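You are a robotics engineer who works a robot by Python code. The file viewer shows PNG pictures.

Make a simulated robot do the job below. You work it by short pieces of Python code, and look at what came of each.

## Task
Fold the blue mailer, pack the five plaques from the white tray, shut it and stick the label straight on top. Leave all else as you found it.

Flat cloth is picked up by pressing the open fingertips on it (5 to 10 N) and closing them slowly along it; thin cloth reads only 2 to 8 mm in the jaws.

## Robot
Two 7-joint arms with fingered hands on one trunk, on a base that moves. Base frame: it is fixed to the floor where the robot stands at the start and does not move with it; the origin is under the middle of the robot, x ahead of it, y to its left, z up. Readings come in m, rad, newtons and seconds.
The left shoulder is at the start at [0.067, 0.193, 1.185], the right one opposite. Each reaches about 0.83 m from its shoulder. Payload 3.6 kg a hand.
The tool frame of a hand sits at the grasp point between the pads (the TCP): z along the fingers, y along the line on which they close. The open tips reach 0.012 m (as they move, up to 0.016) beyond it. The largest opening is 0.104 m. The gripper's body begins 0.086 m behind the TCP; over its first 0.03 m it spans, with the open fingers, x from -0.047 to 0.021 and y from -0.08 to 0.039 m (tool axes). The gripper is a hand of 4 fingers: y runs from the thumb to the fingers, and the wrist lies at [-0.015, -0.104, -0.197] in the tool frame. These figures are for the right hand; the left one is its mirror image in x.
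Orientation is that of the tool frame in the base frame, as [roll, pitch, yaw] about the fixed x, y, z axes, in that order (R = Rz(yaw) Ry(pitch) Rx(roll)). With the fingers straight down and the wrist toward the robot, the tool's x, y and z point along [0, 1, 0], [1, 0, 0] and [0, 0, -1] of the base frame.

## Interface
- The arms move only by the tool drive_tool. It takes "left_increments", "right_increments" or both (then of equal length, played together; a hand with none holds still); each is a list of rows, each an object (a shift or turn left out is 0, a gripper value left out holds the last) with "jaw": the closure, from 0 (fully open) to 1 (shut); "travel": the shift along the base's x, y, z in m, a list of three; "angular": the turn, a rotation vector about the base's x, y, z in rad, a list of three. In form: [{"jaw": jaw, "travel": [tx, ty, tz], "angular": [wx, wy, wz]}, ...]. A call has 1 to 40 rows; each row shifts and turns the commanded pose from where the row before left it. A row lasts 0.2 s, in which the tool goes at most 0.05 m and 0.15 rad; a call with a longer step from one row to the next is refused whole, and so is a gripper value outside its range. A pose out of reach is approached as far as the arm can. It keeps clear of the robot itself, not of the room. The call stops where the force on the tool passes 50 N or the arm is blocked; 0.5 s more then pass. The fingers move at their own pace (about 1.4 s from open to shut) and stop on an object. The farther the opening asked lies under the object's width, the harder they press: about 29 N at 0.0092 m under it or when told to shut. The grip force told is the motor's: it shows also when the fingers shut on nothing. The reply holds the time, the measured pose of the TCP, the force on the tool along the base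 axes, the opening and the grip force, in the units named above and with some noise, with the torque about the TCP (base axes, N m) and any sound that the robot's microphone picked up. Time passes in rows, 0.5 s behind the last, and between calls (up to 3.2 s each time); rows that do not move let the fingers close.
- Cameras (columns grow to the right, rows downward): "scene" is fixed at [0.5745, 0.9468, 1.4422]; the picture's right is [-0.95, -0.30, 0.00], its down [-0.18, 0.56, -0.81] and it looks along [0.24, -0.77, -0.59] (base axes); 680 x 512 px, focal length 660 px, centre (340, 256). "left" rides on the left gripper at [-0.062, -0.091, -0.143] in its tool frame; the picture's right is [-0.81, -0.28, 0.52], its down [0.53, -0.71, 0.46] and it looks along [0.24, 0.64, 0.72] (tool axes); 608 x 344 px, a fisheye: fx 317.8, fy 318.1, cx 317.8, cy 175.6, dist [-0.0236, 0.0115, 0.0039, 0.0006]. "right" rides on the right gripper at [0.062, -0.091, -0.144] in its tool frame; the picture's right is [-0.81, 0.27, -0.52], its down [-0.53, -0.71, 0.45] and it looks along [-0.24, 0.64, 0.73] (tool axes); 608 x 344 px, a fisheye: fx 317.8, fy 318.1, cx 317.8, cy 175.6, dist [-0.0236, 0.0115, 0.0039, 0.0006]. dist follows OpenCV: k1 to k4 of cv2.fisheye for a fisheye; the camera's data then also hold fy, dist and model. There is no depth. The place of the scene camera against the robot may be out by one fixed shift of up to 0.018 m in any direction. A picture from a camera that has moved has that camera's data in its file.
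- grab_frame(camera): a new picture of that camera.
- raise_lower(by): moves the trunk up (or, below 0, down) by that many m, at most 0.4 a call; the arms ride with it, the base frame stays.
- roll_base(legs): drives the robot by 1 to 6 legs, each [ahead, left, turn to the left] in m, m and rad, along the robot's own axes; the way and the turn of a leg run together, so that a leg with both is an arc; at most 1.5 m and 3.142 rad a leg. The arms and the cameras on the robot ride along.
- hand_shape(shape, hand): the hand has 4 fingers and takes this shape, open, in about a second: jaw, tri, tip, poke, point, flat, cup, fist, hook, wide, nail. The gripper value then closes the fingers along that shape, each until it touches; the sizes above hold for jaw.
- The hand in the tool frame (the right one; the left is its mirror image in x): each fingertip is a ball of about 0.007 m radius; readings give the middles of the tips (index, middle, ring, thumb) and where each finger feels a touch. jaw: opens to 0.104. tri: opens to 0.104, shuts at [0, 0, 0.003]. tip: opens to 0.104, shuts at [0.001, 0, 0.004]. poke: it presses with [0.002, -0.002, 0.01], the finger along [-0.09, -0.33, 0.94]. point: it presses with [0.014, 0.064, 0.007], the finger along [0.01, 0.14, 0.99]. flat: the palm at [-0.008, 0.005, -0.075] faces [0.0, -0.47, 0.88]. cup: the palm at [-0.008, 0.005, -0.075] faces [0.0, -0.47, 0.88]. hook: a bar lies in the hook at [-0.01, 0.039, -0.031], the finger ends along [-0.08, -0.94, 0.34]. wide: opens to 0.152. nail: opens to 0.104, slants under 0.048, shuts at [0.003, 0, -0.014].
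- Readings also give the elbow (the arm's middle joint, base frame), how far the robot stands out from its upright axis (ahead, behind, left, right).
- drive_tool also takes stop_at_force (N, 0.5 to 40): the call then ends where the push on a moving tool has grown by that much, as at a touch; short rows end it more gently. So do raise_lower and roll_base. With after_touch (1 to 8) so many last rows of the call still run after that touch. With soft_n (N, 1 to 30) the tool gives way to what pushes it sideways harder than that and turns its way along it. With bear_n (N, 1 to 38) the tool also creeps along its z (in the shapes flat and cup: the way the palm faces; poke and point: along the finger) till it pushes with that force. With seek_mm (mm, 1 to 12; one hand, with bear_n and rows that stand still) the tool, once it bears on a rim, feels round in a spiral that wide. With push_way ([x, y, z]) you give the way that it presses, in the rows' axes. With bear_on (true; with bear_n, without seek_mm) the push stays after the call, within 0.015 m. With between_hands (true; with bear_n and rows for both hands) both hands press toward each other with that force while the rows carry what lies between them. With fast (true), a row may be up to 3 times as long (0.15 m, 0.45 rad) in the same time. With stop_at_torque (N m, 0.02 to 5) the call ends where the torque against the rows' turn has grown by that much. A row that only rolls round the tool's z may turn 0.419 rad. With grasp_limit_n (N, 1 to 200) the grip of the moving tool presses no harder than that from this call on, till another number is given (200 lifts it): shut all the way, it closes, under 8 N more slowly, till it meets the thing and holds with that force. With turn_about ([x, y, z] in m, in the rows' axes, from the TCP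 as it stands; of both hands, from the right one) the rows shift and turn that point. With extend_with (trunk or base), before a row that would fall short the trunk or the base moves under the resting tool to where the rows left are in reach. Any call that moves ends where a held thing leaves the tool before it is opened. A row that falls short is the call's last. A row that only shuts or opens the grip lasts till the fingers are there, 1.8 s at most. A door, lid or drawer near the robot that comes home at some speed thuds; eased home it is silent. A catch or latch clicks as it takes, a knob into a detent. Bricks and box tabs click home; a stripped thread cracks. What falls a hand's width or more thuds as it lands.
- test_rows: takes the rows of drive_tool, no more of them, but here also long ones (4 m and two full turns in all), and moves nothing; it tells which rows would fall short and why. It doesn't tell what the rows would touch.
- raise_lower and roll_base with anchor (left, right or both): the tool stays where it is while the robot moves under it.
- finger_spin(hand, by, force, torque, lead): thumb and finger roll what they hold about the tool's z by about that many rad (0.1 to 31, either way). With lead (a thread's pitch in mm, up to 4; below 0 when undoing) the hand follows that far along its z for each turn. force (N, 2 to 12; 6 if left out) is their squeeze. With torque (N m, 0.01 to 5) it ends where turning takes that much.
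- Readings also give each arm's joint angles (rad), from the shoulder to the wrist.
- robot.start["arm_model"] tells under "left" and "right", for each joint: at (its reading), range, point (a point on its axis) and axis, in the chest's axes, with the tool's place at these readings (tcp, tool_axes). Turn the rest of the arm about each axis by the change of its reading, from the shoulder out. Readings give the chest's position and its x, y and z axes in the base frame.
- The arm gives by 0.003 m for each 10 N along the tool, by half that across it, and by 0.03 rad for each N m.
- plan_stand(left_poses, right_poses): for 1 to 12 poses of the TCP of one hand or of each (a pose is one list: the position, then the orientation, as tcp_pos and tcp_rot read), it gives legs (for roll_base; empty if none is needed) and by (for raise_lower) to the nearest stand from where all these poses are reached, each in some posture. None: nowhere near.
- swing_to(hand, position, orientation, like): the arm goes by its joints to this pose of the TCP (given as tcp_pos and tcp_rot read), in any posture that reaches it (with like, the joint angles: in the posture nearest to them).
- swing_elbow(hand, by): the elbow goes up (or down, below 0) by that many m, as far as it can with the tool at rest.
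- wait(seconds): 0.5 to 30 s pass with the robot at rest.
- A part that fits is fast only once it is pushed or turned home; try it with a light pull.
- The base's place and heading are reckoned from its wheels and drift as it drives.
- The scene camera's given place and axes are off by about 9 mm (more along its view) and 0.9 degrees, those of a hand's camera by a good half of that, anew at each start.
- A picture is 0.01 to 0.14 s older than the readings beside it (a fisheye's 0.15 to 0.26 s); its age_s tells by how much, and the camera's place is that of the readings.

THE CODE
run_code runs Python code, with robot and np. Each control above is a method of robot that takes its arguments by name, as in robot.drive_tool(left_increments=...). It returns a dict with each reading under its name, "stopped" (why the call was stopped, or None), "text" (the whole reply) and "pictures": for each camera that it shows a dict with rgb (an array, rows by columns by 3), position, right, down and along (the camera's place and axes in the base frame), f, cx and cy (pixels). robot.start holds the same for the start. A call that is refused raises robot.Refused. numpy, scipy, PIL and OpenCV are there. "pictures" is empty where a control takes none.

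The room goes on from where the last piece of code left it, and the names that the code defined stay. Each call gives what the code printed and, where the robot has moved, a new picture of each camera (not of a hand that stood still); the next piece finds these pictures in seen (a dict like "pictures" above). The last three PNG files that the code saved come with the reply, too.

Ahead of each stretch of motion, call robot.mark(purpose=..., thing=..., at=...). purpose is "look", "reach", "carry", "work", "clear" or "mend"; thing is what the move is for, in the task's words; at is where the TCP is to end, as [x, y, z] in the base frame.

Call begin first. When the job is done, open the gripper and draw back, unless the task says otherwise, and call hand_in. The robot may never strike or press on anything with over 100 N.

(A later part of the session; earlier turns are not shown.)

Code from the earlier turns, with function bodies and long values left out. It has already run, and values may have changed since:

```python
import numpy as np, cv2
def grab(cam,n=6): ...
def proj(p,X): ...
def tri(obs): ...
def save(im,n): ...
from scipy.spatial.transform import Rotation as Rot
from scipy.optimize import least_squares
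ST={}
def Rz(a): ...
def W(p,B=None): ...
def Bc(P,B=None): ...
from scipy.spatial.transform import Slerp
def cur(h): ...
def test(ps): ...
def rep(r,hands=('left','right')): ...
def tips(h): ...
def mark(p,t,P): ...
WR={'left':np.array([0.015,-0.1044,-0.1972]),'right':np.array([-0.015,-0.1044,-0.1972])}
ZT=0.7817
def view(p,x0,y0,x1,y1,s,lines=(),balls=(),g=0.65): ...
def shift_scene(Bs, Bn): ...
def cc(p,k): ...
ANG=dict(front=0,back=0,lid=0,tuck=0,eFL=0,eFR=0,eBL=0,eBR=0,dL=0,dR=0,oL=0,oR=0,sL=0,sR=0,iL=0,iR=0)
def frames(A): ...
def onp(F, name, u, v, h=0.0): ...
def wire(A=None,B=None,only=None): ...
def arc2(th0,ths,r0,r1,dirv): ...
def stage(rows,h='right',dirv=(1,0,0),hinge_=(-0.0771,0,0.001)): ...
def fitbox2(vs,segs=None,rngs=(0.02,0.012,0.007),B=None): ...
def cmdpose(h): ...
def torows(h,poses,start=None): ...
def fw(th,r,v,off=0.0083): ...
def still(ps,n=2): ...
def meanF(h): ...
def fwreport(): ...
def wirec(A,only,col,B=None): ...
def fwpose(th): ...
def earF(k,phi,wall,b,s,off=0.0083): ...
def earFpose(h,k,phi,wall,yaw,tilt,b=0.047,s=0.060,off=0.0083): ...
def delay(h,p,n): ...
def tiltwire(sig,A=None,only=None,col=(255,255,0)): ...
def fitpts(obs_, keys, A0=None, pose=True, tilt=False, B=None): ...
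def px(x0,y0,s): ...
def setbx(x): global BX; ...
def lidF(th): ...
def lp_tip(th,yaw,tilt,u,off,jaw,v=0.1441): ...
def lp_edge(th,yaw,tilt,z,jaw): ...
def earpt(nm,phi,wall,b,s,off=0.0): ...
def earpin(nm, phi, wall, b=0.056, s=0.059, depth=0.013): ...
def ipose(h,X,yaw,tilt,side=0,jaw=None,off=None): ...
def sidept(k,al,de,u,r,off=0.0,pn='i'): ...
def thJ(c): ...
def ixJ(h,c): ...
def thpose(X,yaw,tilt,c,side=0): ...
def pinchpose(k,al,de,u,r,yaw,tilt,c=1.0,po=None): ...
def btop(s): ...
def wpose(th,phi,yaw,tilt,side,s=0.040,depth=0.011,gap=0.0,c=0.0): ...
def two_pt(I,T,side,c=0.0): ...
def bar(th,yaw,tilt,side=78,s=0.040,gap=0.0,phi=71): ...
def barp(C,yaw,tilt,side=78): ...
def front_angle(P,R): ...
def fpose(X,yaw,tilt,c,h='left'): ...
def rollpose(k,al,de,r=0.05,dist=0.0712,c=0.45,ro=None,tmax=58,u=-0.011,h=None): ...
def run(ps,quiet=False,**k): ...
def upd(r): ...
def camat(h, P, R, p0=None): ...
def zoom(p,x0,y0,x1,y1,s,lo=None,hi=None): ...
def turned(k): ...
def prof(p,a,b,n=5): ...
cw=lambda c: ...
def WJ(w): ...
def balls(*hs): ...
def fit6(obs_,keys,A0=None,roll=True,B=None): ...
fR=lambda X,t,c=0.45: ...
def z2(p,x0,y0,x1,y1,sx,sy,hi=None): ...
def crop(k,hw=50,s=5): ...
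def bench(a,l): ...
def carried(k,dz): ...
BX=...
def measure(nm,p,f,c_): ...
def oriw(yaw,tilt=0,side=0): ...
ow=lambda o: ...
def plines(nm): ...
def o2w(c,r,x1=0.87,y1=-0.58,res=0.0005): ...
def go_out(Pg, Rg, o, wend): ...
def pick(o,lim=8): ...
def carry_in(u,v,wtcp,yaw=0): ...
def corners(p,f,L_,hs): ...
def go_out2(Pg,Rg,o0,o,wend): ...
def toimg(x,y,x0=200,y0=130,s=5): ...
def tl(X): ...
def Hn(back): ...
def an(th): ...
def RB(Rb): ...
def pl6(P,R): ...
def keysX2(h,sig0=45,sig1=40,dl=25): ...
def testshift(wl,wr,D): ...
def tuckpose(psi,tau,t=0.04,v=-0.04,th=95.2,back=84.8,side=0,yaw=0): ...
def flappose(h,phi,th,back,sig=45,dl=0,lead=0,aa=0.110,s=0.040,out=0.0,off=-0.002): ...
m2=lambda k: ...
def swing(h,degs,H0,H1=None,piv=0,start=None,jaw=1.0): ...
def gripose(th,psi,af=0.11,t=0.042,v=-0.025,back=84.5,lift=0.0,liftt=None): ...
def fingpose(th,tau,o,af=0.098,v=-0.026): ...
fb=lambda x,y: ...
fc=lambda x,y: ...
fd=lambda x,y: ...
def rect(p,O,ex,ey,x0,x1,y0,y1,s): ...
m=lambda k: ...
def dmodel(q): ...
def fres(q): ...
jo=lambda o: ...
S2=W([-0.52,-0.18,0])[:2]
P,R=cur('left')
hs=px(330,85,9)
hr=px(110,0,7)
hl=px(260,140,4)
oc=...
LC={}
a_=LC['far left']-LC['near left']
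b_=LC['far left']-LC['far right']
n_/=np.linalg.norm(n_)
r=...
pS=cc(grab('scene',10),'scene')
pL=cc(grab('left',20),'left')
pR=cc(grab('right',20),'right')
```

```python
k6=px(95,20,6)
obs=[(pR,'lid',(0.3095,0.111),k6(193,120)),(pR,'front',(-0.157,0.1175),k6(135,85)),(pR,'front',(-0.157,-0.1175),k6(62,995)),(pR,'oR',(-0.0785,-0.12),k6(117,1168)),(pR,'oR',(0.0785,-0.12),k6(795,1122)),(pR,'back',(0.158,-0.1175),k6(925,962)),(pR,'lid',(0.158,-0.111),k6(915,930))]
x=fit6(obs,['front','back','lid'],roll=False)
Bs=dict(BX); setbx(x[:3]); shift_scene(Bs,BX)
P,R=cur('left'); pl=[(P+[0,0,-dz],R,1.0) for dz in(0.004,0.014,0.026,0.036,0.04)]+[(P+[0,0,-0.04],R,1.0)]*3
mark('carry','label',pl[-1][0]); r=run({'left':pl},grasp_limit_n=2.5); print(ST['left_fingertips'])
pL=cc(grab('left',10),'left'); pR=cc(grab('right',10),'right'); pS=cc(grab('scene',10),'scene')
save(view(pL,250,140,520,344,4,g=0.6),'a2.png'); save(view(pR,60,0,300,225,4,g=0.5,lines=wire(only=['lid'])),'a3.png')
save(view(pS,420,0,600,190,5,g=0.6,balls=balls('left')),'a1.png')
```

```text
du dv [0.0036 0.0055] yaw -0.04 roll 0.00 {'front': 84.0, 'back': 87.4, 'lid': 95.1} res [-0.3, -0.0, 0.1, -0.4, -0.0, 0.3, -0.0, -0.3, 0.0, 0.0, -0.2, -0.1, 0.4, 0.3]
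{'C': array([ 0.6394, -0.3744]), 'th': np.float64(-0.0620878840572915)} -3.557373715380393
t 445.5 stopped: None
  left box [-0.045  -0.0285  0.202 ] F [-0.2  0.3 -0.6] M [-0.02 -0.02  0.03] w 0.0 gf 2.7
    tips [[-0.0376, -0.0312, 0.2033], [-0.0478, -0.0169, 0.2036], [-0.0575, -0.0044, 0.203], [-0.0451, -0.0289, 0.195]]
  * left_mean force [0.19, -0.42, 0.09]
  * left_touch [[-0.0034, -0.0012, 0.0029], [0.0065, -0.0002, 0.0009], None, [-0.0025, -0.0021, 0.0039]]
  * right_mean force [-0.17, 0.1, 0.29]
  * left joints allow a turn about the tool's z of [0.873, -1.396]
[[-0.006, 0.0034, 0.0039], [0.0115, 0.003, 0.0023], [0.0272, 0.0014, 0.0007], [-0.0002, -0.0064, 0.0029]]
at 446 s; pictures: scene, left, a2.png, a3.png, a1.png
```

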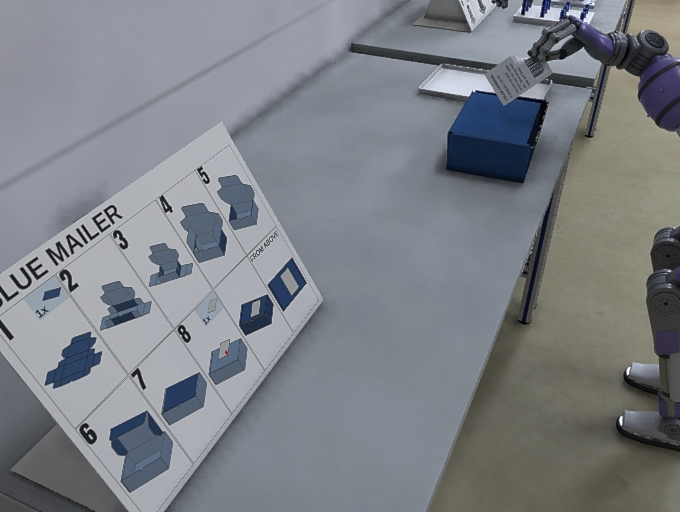

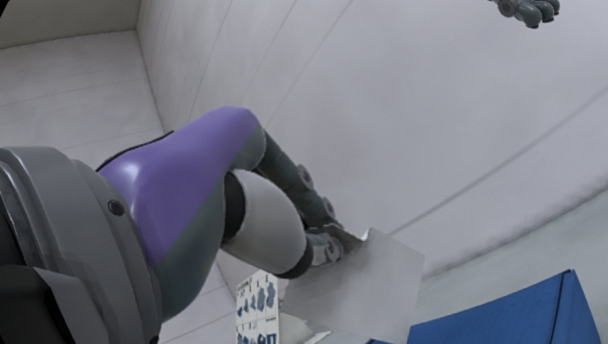

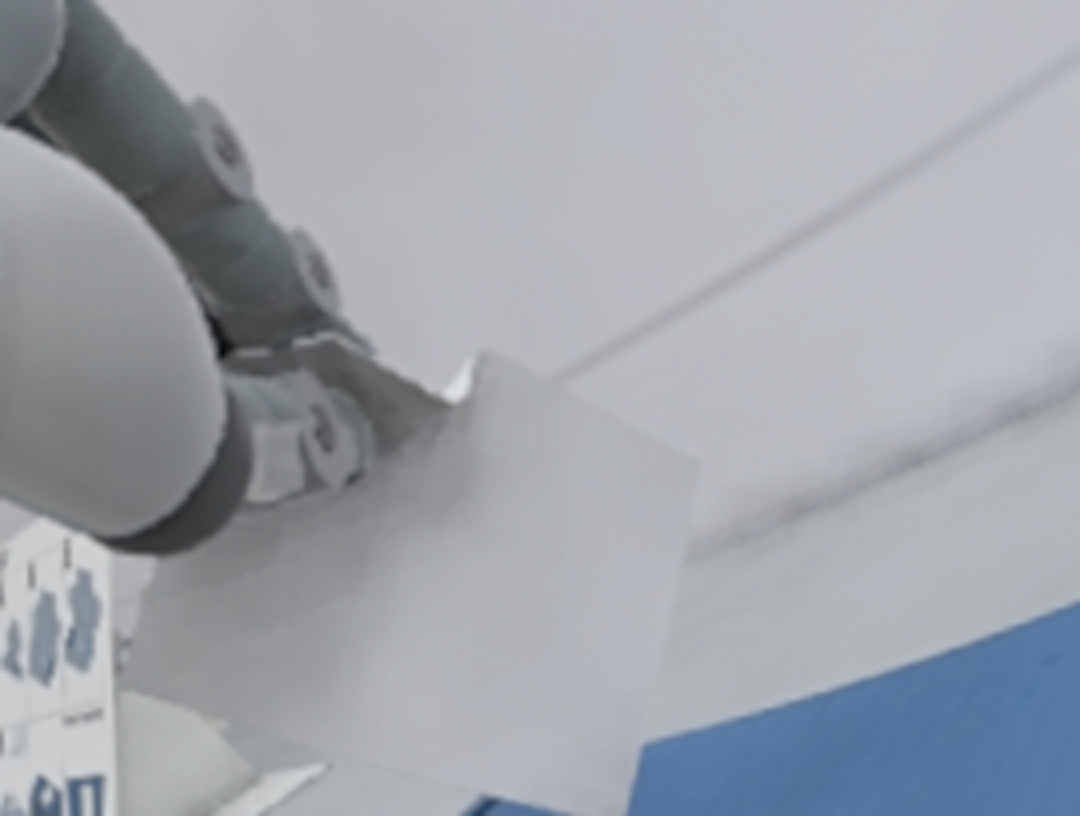

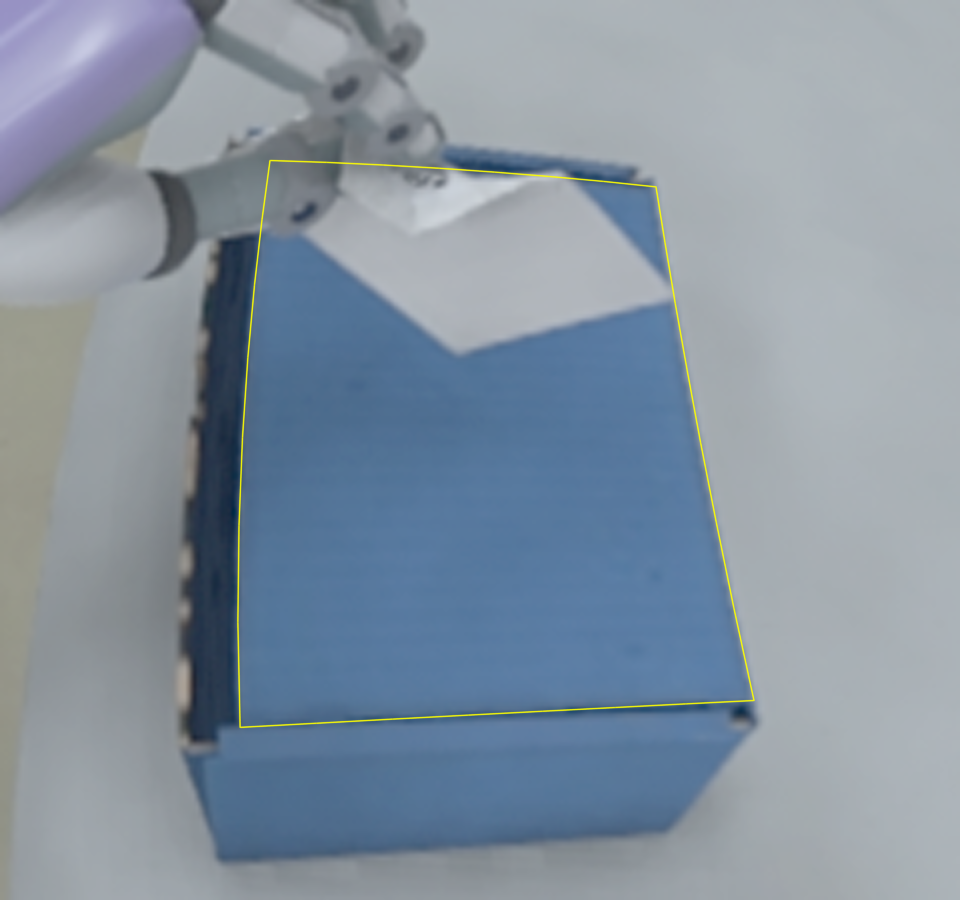

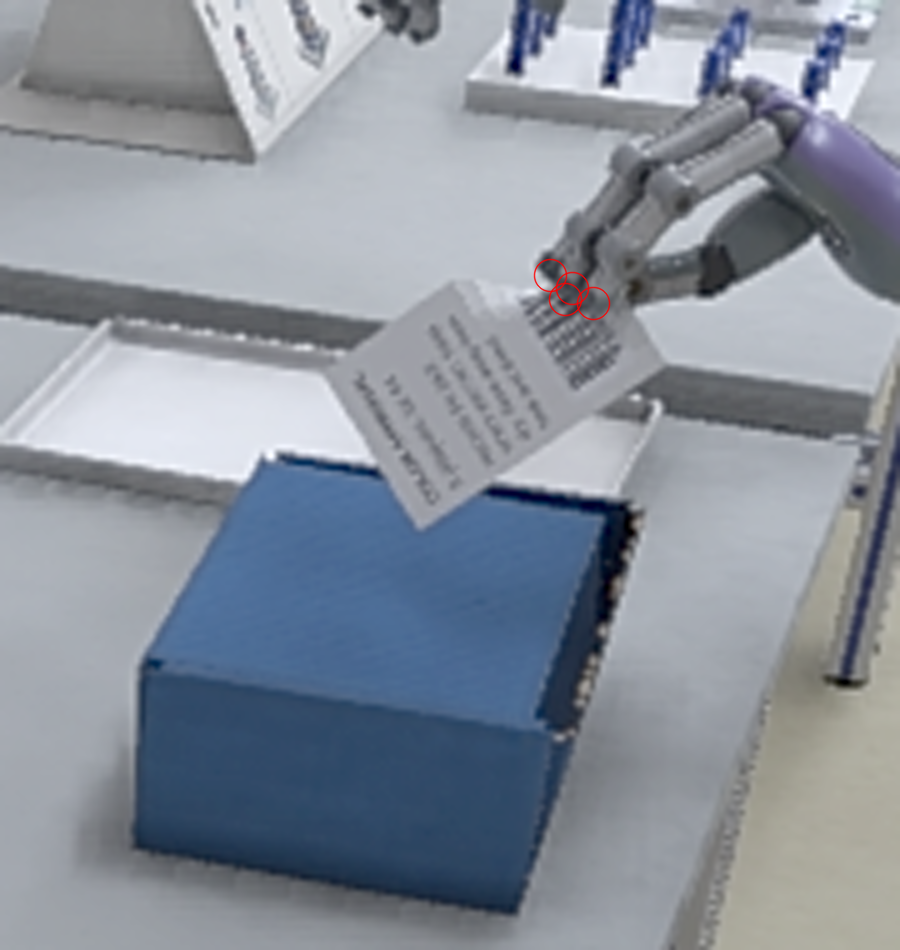

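```python
va=px(420,0,5); vr=px(60,0,4); vl=px(250,140,4)
oc={'near left':[(pL,*vl(115,688)),(pS,*va(668,365))],'far left':[(pS,*va(421,531)),(pR,*vr(460,356))],'far right':[(pL,*vl(700,462)),(pS,*va(325,372)),(pR,*vr(678,298))],'kink':[(pL,*vl(483,350)),(pS,*va(458,280)),(pR,*vr(570,174))]}
P,R=cur('left'); LC={}
for k,o in oc.items():
    X,res=tri(o); LC[k]=X; print(k,Bc(X).round(4),'tool',(R.T@(X-P)).round(4),res)
def lframe(LC):
    a_=LC['far left']-LC['near left']; b_=LC['far left']-LC['far right']; print('sides',np.linalg.norm(a_).round(4),np.linalg.norm(b_).round(4))
    a_/=np.linalg.norm(a_); b_/=np.linalg.norm(b_); print('angle',np.degrees(np.arccos(a_@b_)).round(1))
    return Rot.align_vectors([a_,b_],[[1,0,0],[0,1,0]])[0].as_matrix()
FL=lframe(LC); Ft=R.T@FL; print('label axes in tool',Ft.round(2))
pin=FL.T@(P+R@[0,-0.002,0.003]-LC['far left']); print('pinch in label coords from far left',pin.round(4))
LT={k:R.T@(X-P) for k,X in LC.items()}
def labelpose(beta,farmid):
    Rl=RB(Rot.from_rotvec([0,np.radians(beta),0]).as_matrix()); Rh=Rl@Ft.T
    return W(farmid)-Rh@((LT['far left']+LT['far right'])/2),Rh
for beta in(45,35):
    Q,S=labelpose(beta,[0.063,-0.02,0.10]); print(beta,'TCP',Bc(Q).round(3),'z',(Rz(BX['th']).T@S[:,2]).round(2),'y',(Rz(BX['th']).T@S[:,1]).round(2),'wrist',Bc(Q+S@WR['left']).round(3),'cam',Bc(Q+S@[-0.062,-0.091,-0.143]).round(3),'turn',np.degrees(Rot.from_matrix(S@R.T).magnitude()).round(0))
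    test({'left':[(Q,S,1.0),(W([-0.04,-0.04,0.095]),S,1.0),(W([-0.11,-0.03,0.10]),S,1.0)]})
print('bench edge u',Bc(np.r_[bench(0.359,-0.13),ZT])[0])
```

```text
near left [-0.0896 -0.0153  0.1778] tool [ 0.0338 -0.0361 -0.0176] [0.0014, 0.0014]
far left [-0.0043 -0.0044  0.1018] tool [ 0.0005 -0.068   0.0876] [0.0007, 0.0007]
far right [ 0.0452 -0.0228  0.1544] tool [-0.0402 -0.0059  0.0937] [0.0023, 0.0017, 0.0014]
kink [-0.0005 -0.027   0.1969] tool [-0.0209  0.0133  0.0373] [0.0026, 0.0023, 0.0029]
sides 0.1148 0.0745
angle 90.1
label axes in tool [[-0.29  0.55  0.79]
 [-0.28 -0.83  0.48]
 [ 0.92 -0.08  0.39]]
pinch in label coords from far left [-0.0957 -0.0484 -0.0023]
45 TCP [-0.009 -0.033  0.168] z [ 0.93 -0.08 -0.37] y [ 0.14 -0.83  0.53] wrist [-0.201  0.079  0.197] cam [-0.176  0.021  0.125] turn 76.0
{'left': 3} every row is in reach
left fingertips at the last pose, as now bent (base frame): [[0.528, -0.403, 0.878], [0.534, -0.394, 0.891], [0.537, -0.383, 0.904], [0.529, -0.391, 0.877]]
35 TCP [-0.02  -0.033  0.155] z [ 0.98 -0.08 -0.2 ] y [ 0.04 -0.83  0.55] wrist [-0.213  0.079  0.149] cam [-0.176  0.021  0.083] turn 76.0
{'left': 3} every row is in reach
left fingertips at the last pose, as now bent (base frame): [[0.529, -0.403, 0.878], [0.532, -0.394, 0.892], [0.534, -0.383, 0.905], [0.53, -0.392, 0.878]]
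bench edge u -0.14977600154337764
at 446 s; pictures: scene
```

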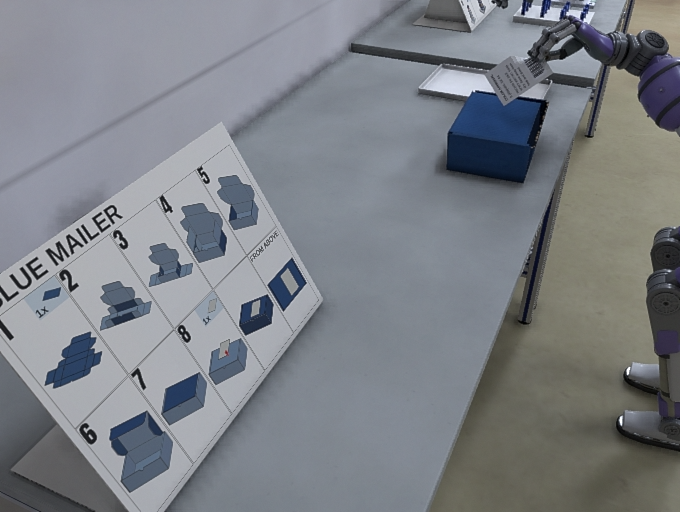

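```python
Q,S=labelpose(42,[0.060,-0.02,0.102]); sl=Slerp([0,1],Rot.from_matrix([R,S])); kk=np.cumsum([0.5]+[1]*9+[0.5])/10
pl=[]
for k in kk:
    Rk=sl(k).as_matrix(); Pk=P+k*(Q-P); low=min(Bc(Pk+Rk@t_)[2] for t_ in LT.values())
    Pk=Pk+[0,0,max(0,0.101-low)]; pl.append((Pk,Rk,1.0)); print(Bc(Pk).round(3),round(low,3))
t=test({'left':pl})
if 'every row' in t:
    mark('carry','label',W([-0.036,-0.03,0.10])); r=run({'left':pl}); print(ST['left_fingertips'],Bc(r['left_elbow']))
pL=cc(grab('left',10),'left'); pR=cc(grab('right',10),'right'); pS=cc(grab('scene',10),'scene')
P,R=cur('left'); LQ=np.array([P+R@LT[k] for k in('near left','far left','far right','kink')])
def lidw(u): return 0.0816-(0.081-u)*np.tan(np.radians(2.5))
TG=W(np.array([[u,v,lidw(u)] for u,v in[(-0.053,0.018),(0.063,0.018),(0.063,-0.058),(-0.053,-0.058),(-0.053,0.018)]]))
save(view(pL,250,100,560,344,4,g=0.6,lines=[LQ,(TG,(0,255,0))]),'a2.png'); save(view(pR,60,0,300,225,4,g=0.5,lines=[LQ,(TG,(0,255,0))]),'a3.png')
save(view(pS,430,20,600,190,6,g=0.6,lines=[LQ,(TG,(0,255,0))]),'a1.png')
```

```text
[-0.043 -0.029  0.2  ] 0.101
[-0.041 -0.029  0.198] 0.1
[-0.038 -0.03   0.195] 0.099
[-0.035 -0.03   0.192] 0.099
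[-0.032 -0.03   0.188] 0.099
[-0.029 -0.031  0.184] 0.099
[-0.026 -0.031  0.18 ] 0.1
[-0.023 -0.032  0.176] 0.1
[-0.02  -0.032  0.172] 0.101
[-0.017 -0.032  0.168] 0.102
[-0.015 -0.033  0.166] 0.102
{'left': 11} every row is in reach
left fingertips at the last pose, as now bent (base frame): [[0.622, -0.412, 0.944], [0.627, -0.403, 0.958], [0.63, -0.392, 0.971], [0.623, -0.4, 0.944]]
t 448.2 stopped: None
  left box [-0.016  -0.0311  0.1678] F [ 0.4 -0.1  0.4] M [ 0.   -0.01  0.01] w 0.0 gf 2.1
    tips [[-0.0137, -0.0376, 0.1637], [-0.0099, -0.0276, 0.1777], [-0.0068, -0.0175, 0.1895], [-0.014, -0.0262, 0.1633]]
  * left_touch [[-0.0029, -0.0005, 0.0032], None, None, [-0.0035, -0.0022, 0.0039]]
  * left joints allow a turn about the tool's z of [0.524, -2.443]
[[-0.006, 0.0034, 0.0039], [0.0115, 0.003, 0.0023], [0.0272, 0.0014, 0.0007], [-0.0002, -0.0064, 0.0029]] [-0.4113  0.28    0.241 ]
at 448 s; pictures: scene, left, a2.png, a3.png, a1.png
```

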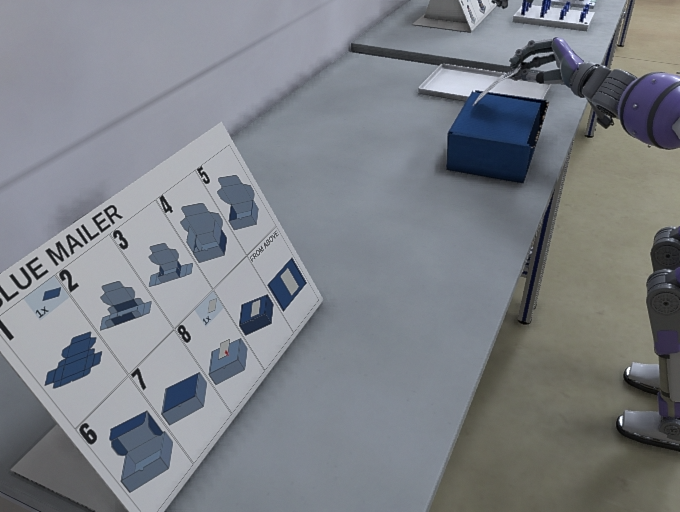

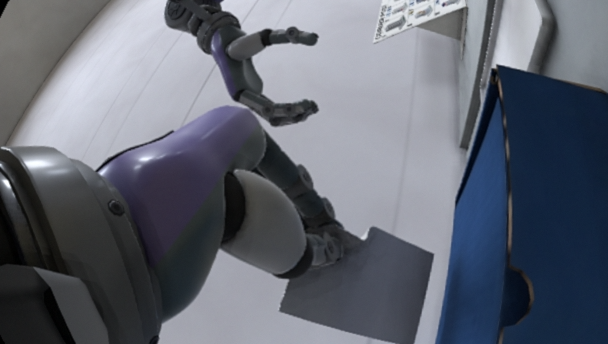

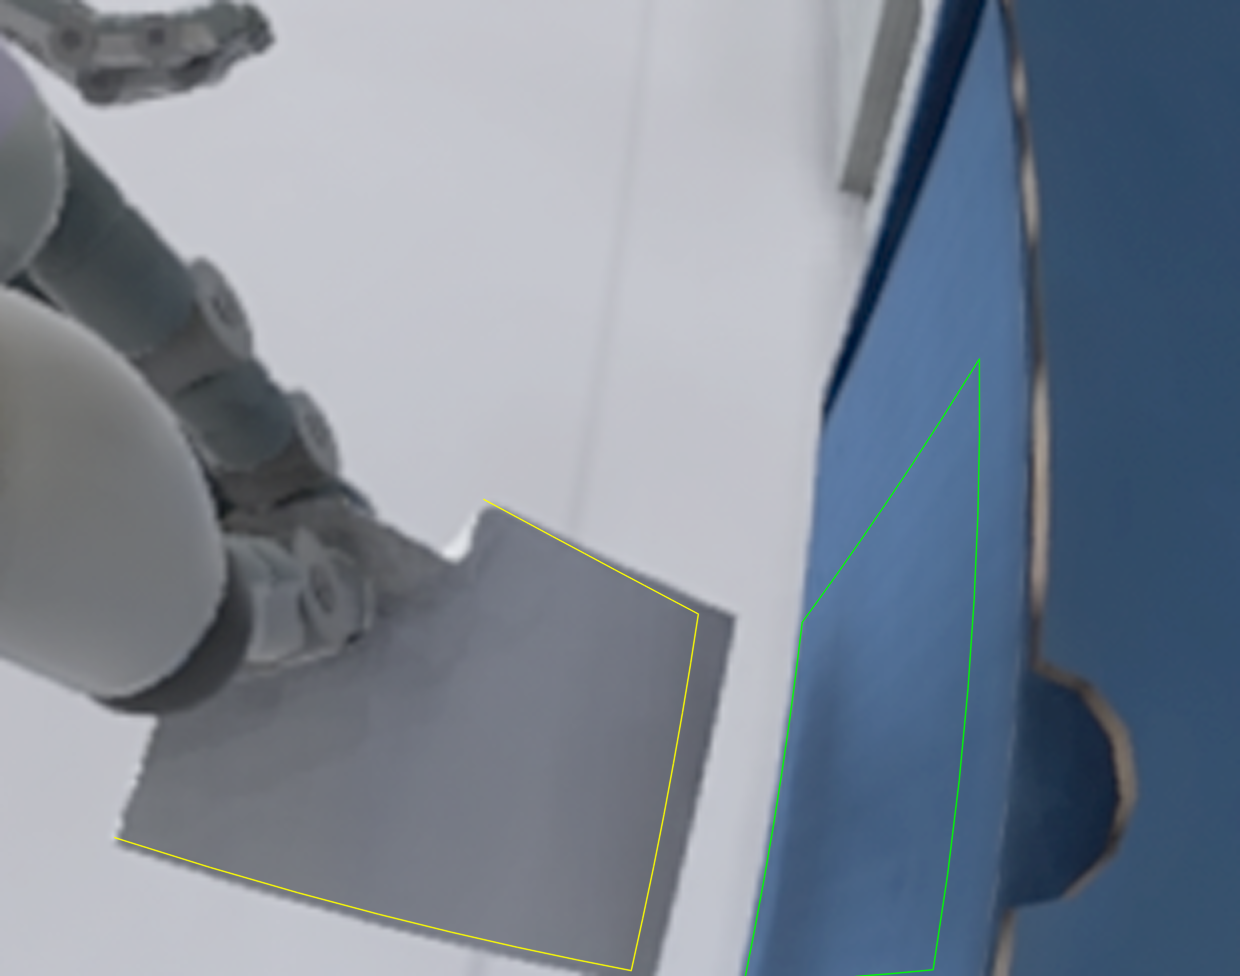

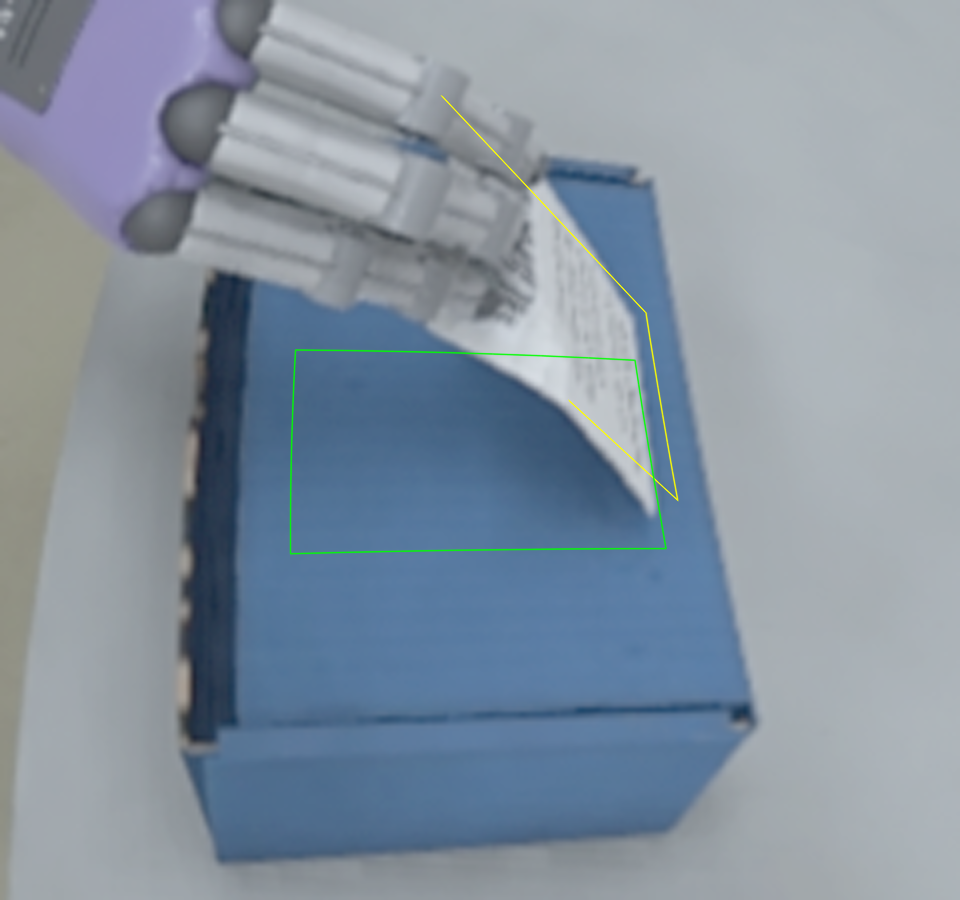

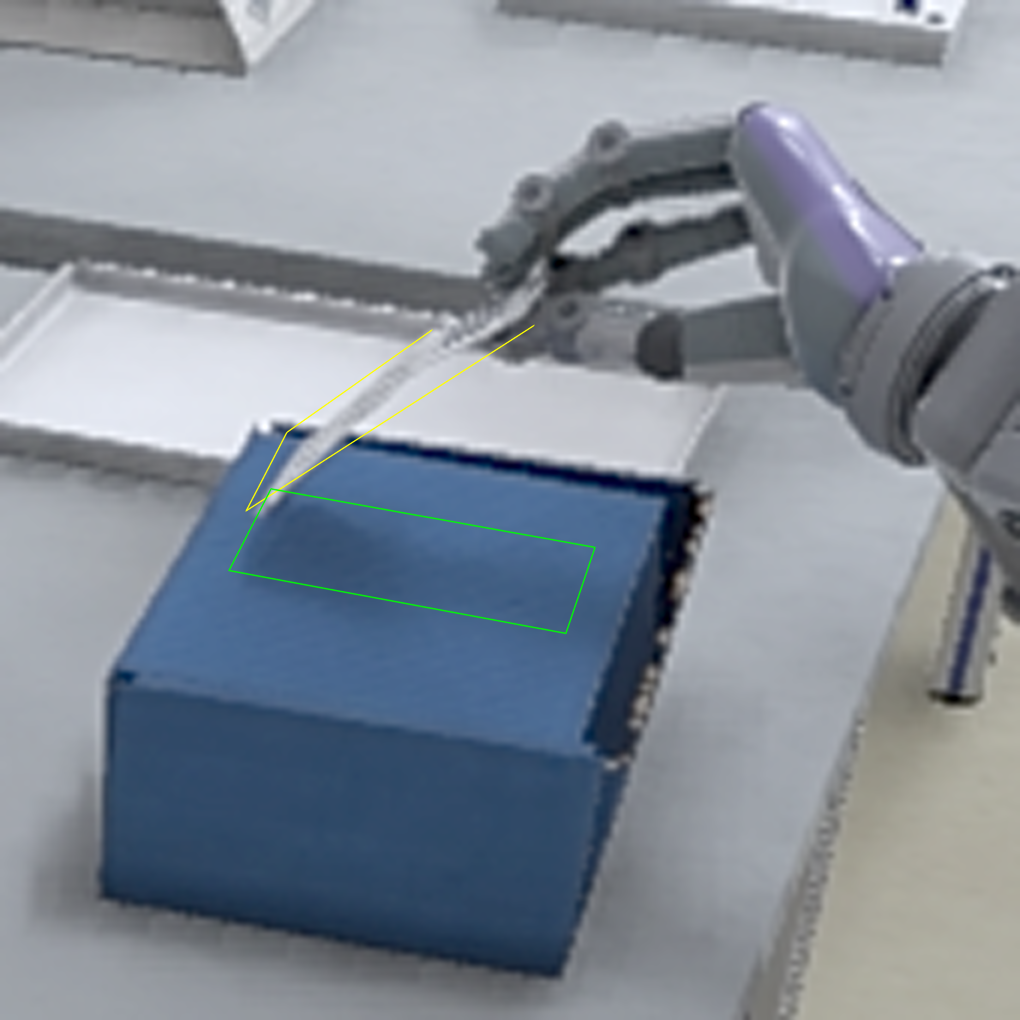

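```python
pL=cc(grab('left',16),'left'); pR=cc(grab('right',16),'right'); pS=cc(grab('scene',16),'scene')
save(view(pL,380,40,608,344,3.5,g=0.6,lines=wire(only=['lid','front'])),'a2.png'); save(view(pR,170,30,260,140,9,g=0.6),'a3.png'); save(view(pS,460,60,540,125,12,g=0.6),'a1.png')
```

```text
at 448 s; pictures: a2.png, a3.png, a1.png
```

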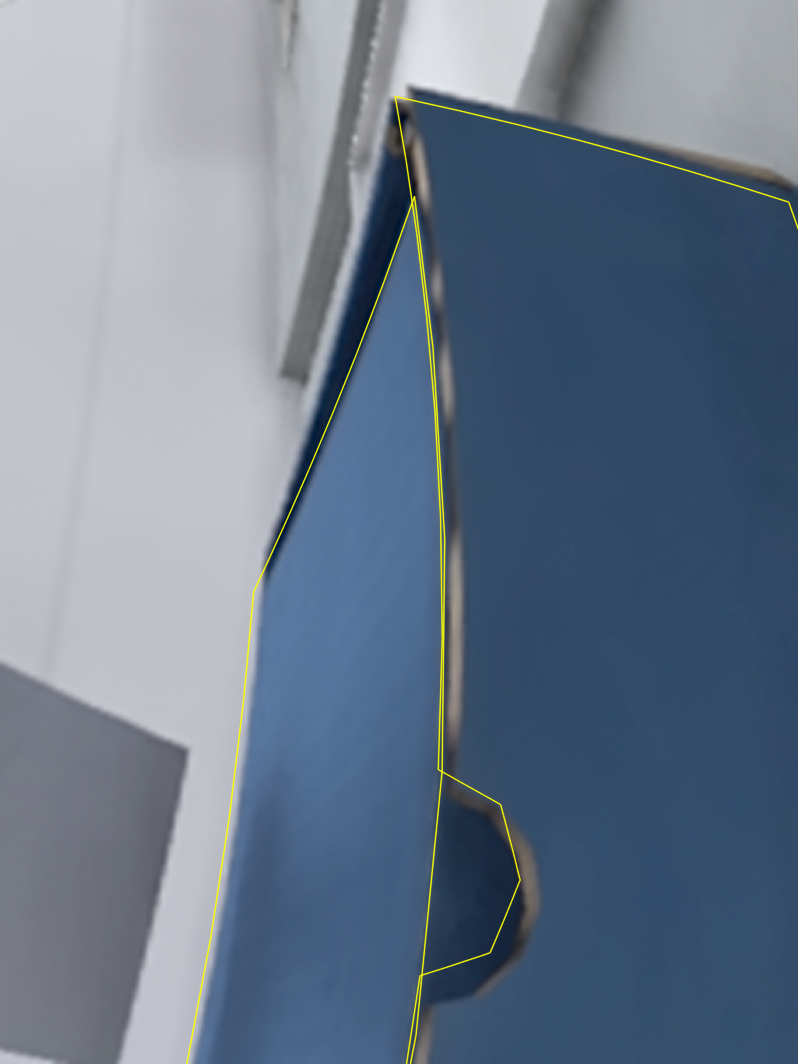

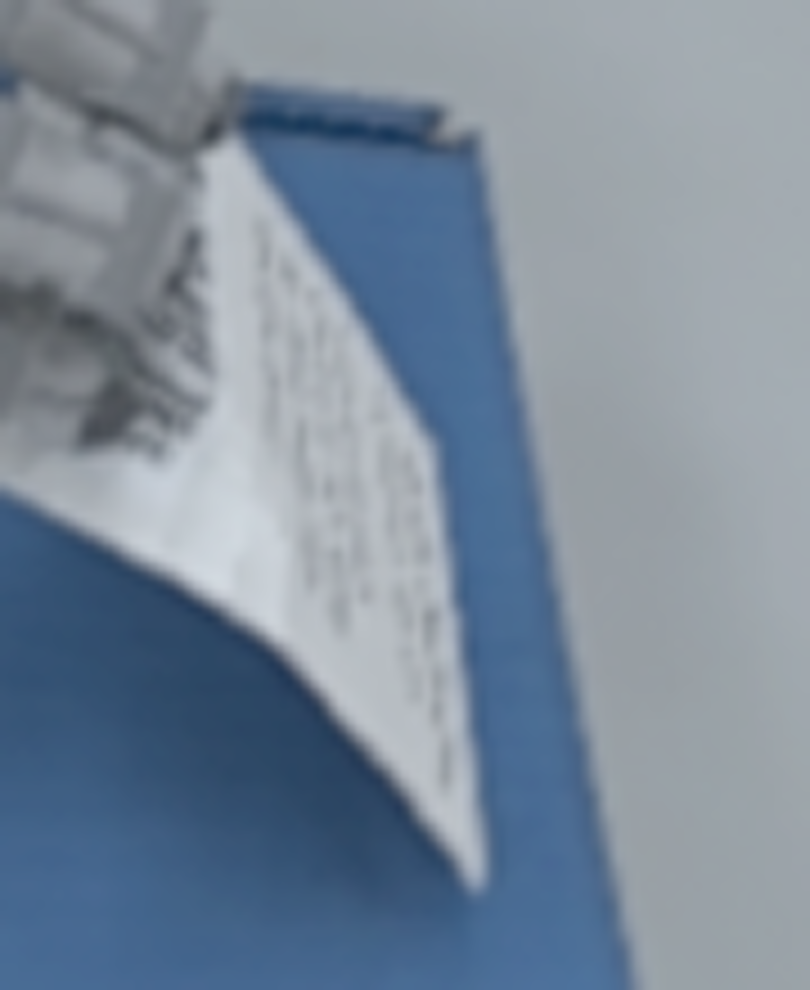

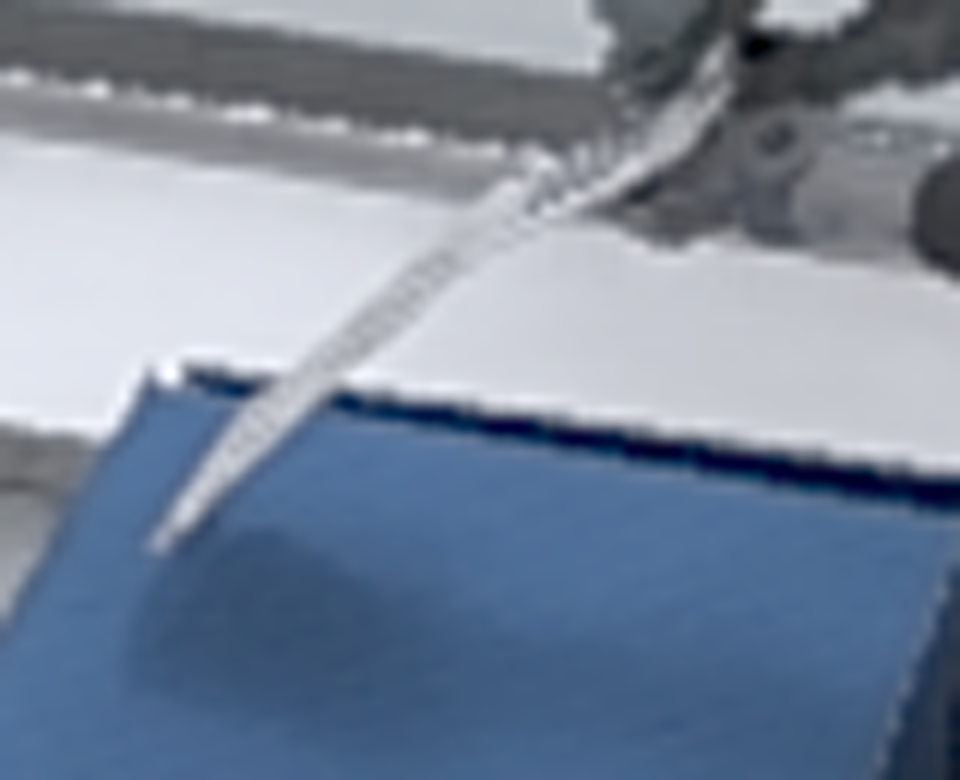

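```python
l35=px(380,40,3.5); r9=px(170,30,9); s12=px(460,60,12); F=frames(ANG)
def tie(p,obs_,rot=True):
    F=frames(ANG); X=np.array([W(onp(F,k,*uv)) for k,uv,_ in obs_]); U=np.array([o[2] for o in obs_])
    def mk(x):
        S=Rot.from_rotvec(x[3:]).as_matrix(); q_=dict(p); q_['position']=p['position']+x[:3]
        for a in('right','down','along'): q_[a]=S@p[a]
        return q_
    so=least_squares(lambda x:np.r_[(proj(mk(x),X)-U).ravel(),x[:3]/0.003,x[3:]/0.008],np.zeros(6),x_scale=1e-3); print('tie',so.x.round(4),so.fun[:-6].round(1)); return mk(so.x)
qL=tie(pL,[('front',(-0.157,-0.1175),l35(408,90)),('front',(-0.157,-0.011),l35(452,792)),('front',(-0.157,0.011),l35(429,1003)),('front',(-0.146,0),l35(532,900)),('lid',(0.158,-0.111),l35(266,588)),('front',(-0.0775,-0.1175),l35(795,188))])
qR=tie(pR,[('back',(0.158,0.1175),r9(482,130)),('oR',(-0.0785,-0.12),vr(218,860)),('oR',(0.0785,-0.12),vr(668,829)),('back',(0.158,-0.1175),vr(757,722)),('front',(-0.157,-0.1175),vr(181,745))])
v6=px(430,20,6)
qS=tie(pS,[('back',(0.158,-0.1175),s12(152,370)),('oL',(-0.0785,0.12),v6(560,975)),('oL',(0.0785,0.12),v6(101,896)),('front',(-0.157,-0.1175),v6(713,491)),('lid',(0.3095,-0.111),v6(665,501)),('back',(0.158,0.1175),v6(110,676))])
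FR,res=tri([(qL,*l35(188,750)),(qR,*r9(478,893))]); print('far right',Bc(FR).round(4),res,proj(qS,FR),s12(243,412))
FLc,res=tri([(qL,*l35(115,1075)),(qR,*r9(438,447)),(qS,*s12(152,552))]); print('far left',Bc(FLc).round(4),res,np.linalg.norm(FR-FLc))
NL,res=tri([(qL,*px(250,100,4)(115,842)),(qS,*s12(730,35))]); print('near left',Bc(NL).round(4),res,np.linalg.norm(NL-FLc))
KK,res=tri([(qL,*px(250,100,4)(487,505)),(qR,*r9(278,652))]); print('kink',Bc(KK).round(4),res,np.linalg.norm(KK-FR))
e_=Bc(FLc)-Bc(FR); print('far edge yaw',np.degrees(np.arctan2(-e_[0],e_[1])).round(1),'roll',np.degrees(np.arctan2(e_[2],e_[1])).round(1)); e_=Bc(FLc)-Bc(NL); print('left edge yaw',np.degrees(np.arctan2(e_[1],e_[0])).round(1))
print(tips('left').round(4))
```

```text
tie [ 0.0011 -0.0044 -0.0002  0.0056 -0.0112  0.0127] [-1.9  0.1 -0.5 -0.9  0.6 -0.7  0.4  0.3 -1.1  0.4  2.3  1.5]
tie [ 0.0008  0.0003 -0.0001  0.001   0.0006  0.0005] [-0.3 -0.1 -0.6 -0.3  0.1  0.2  0.   0.   0.7  0.1]
tie [-0.0008  0.     -0.0003 -0.0001  0.0043  0.0033] [-0.1 -0.5  0.9  0.5 -0.1  0.1 -0.8 -0.5 -0.7  0.3  0.8  0.1]
far right [ 0.0544 -0.0557  0.0976] [0.0013, 0.0013] [480.0613  94.2746] [479.75    93.8333]
far left [0.057  0.0198 0.1015] [0.001, 0.0009, 0.0004] 0.07570534260245575
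near left [-0.0208  0.0136  0.1921] [0.0087, 0.0087] 0.11955309208900074
kink [ 0.0137 -0.0574  0.1465] [0.0011, 0.0011] 0.06358698155911674
far edge yaw -2.0 roll 2.9
left edge yaw 4.6
[[-0.0137 -0.0376  0.1637]
 [-0.0099 -0.0276  0.1777]
 [-0.0068 -0.0175  0.1895]
 [-0.014  -0.0262  0.1633]]
at 448 s; pictures: none, as the robot has not moved
```

```python
P,R=cur('left'); mid=Bc((FR+FLc)/2); Rb=Rz(BX['th'])
e_=Bc(FLc)-Bc(FR); e_/=np.linalg.norm(e_); ax=np.cross(e_,[0,1,0]); Sx=Rot.from_rotvec(ax/np.linalg.norm(ax)*np.arcsin(np.linalg.norm(ax)))
tgt=np.array([0.0625,-0.02,lidw(0.063)+0.0005]); rel=Bc(P)-mid; pl=[]
for k,hz in[(0.3,0.0165),(0.75,0.0125),(1,0.008),(1,0.004),(1,0.0)]:
    S=(Sx**k).as_matrix(); m_=mid+k*(tgt-mid); m_[2]=tgt[2]+hz; pl.append((W(m_+S@rel),Rb@S@Rb.T@R,1.0))
rel2=Sx.as_matrix()@rel; rad=np.hypot(rel2[0],rel2[2]); a0=np.degrees(np.arctan2(rel2[2],-rel2[0])); RH=pl[-1][1]; print(rel2,rad,a0)
def arcp(a,dr=0): return (W(tgt+[-(rad+dr)*np.cos(np.radians(a)),rel2[1],(rad+dr)*np.sin(np.radians(a))]),RH,1.0)
pl+=[arcp(a0-3,-0.0005),arcp(a0-7,-0.0005),arcp(a0-11,-0.001),arcp(a0-13,-0.001)]
t=test({'left':pl})
if 'every row' in t:
    mark('carry','label',arcp(14)[0]); r=run({'left':pl})
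pL=cc(grab('left',10),'left'); pR=cc(grab('right',10),'right'); pS=cc(grab('scene',10),'scene')
save(view(pL,250,100,560,344,4,g=0.6,lines=[(TG,(0,255,0))]),'a2.png'); save(view(pR,100,20,260,170,6,g=0.6,lines=[(TG,(0,255,0))]),'a3.png')
save(view(pS,450,50,570,150,9,g=0.6,lines=[(TG,(0,255,0))]),'a1.png')
```

```text
[-0.0712 -0.0122  0.0689] 0.0990774209786891 44.06832165595129
{'left': 9} every row is in reach
left fingertips at the last pose, as now bent (base frame): [[0.617, -0.413, 0.909], [0.622, -0.403, 0.922], [0.624, -0.391, 0.934], [0.617, -0.401, 0.908]]
t 450.2 stopped: None
  left box [-0.0232 -0.034   0.1314] F [ 0.1  0.2 -0.6] M [0.01 0.02 0.01] w 0.0 gf 2.3
    tips [[-0.0207, -0.0405, 0.1276], [-0.0173, -0.0297, 0.1411], [-0.0146, -0.019, 0.1524], [-0.0214, -0.0292, 0.1266]]
  * left_touch [[-0.0027, -0.0005, 0.0028], None, None, [-0.0029, -0.0025, 0.0039]]
  * left joints allow a turn about the tool's z of [3.665, -2.618]
at 450 s; pictures: scene, left, a2.png, a3.png, a1.png
```

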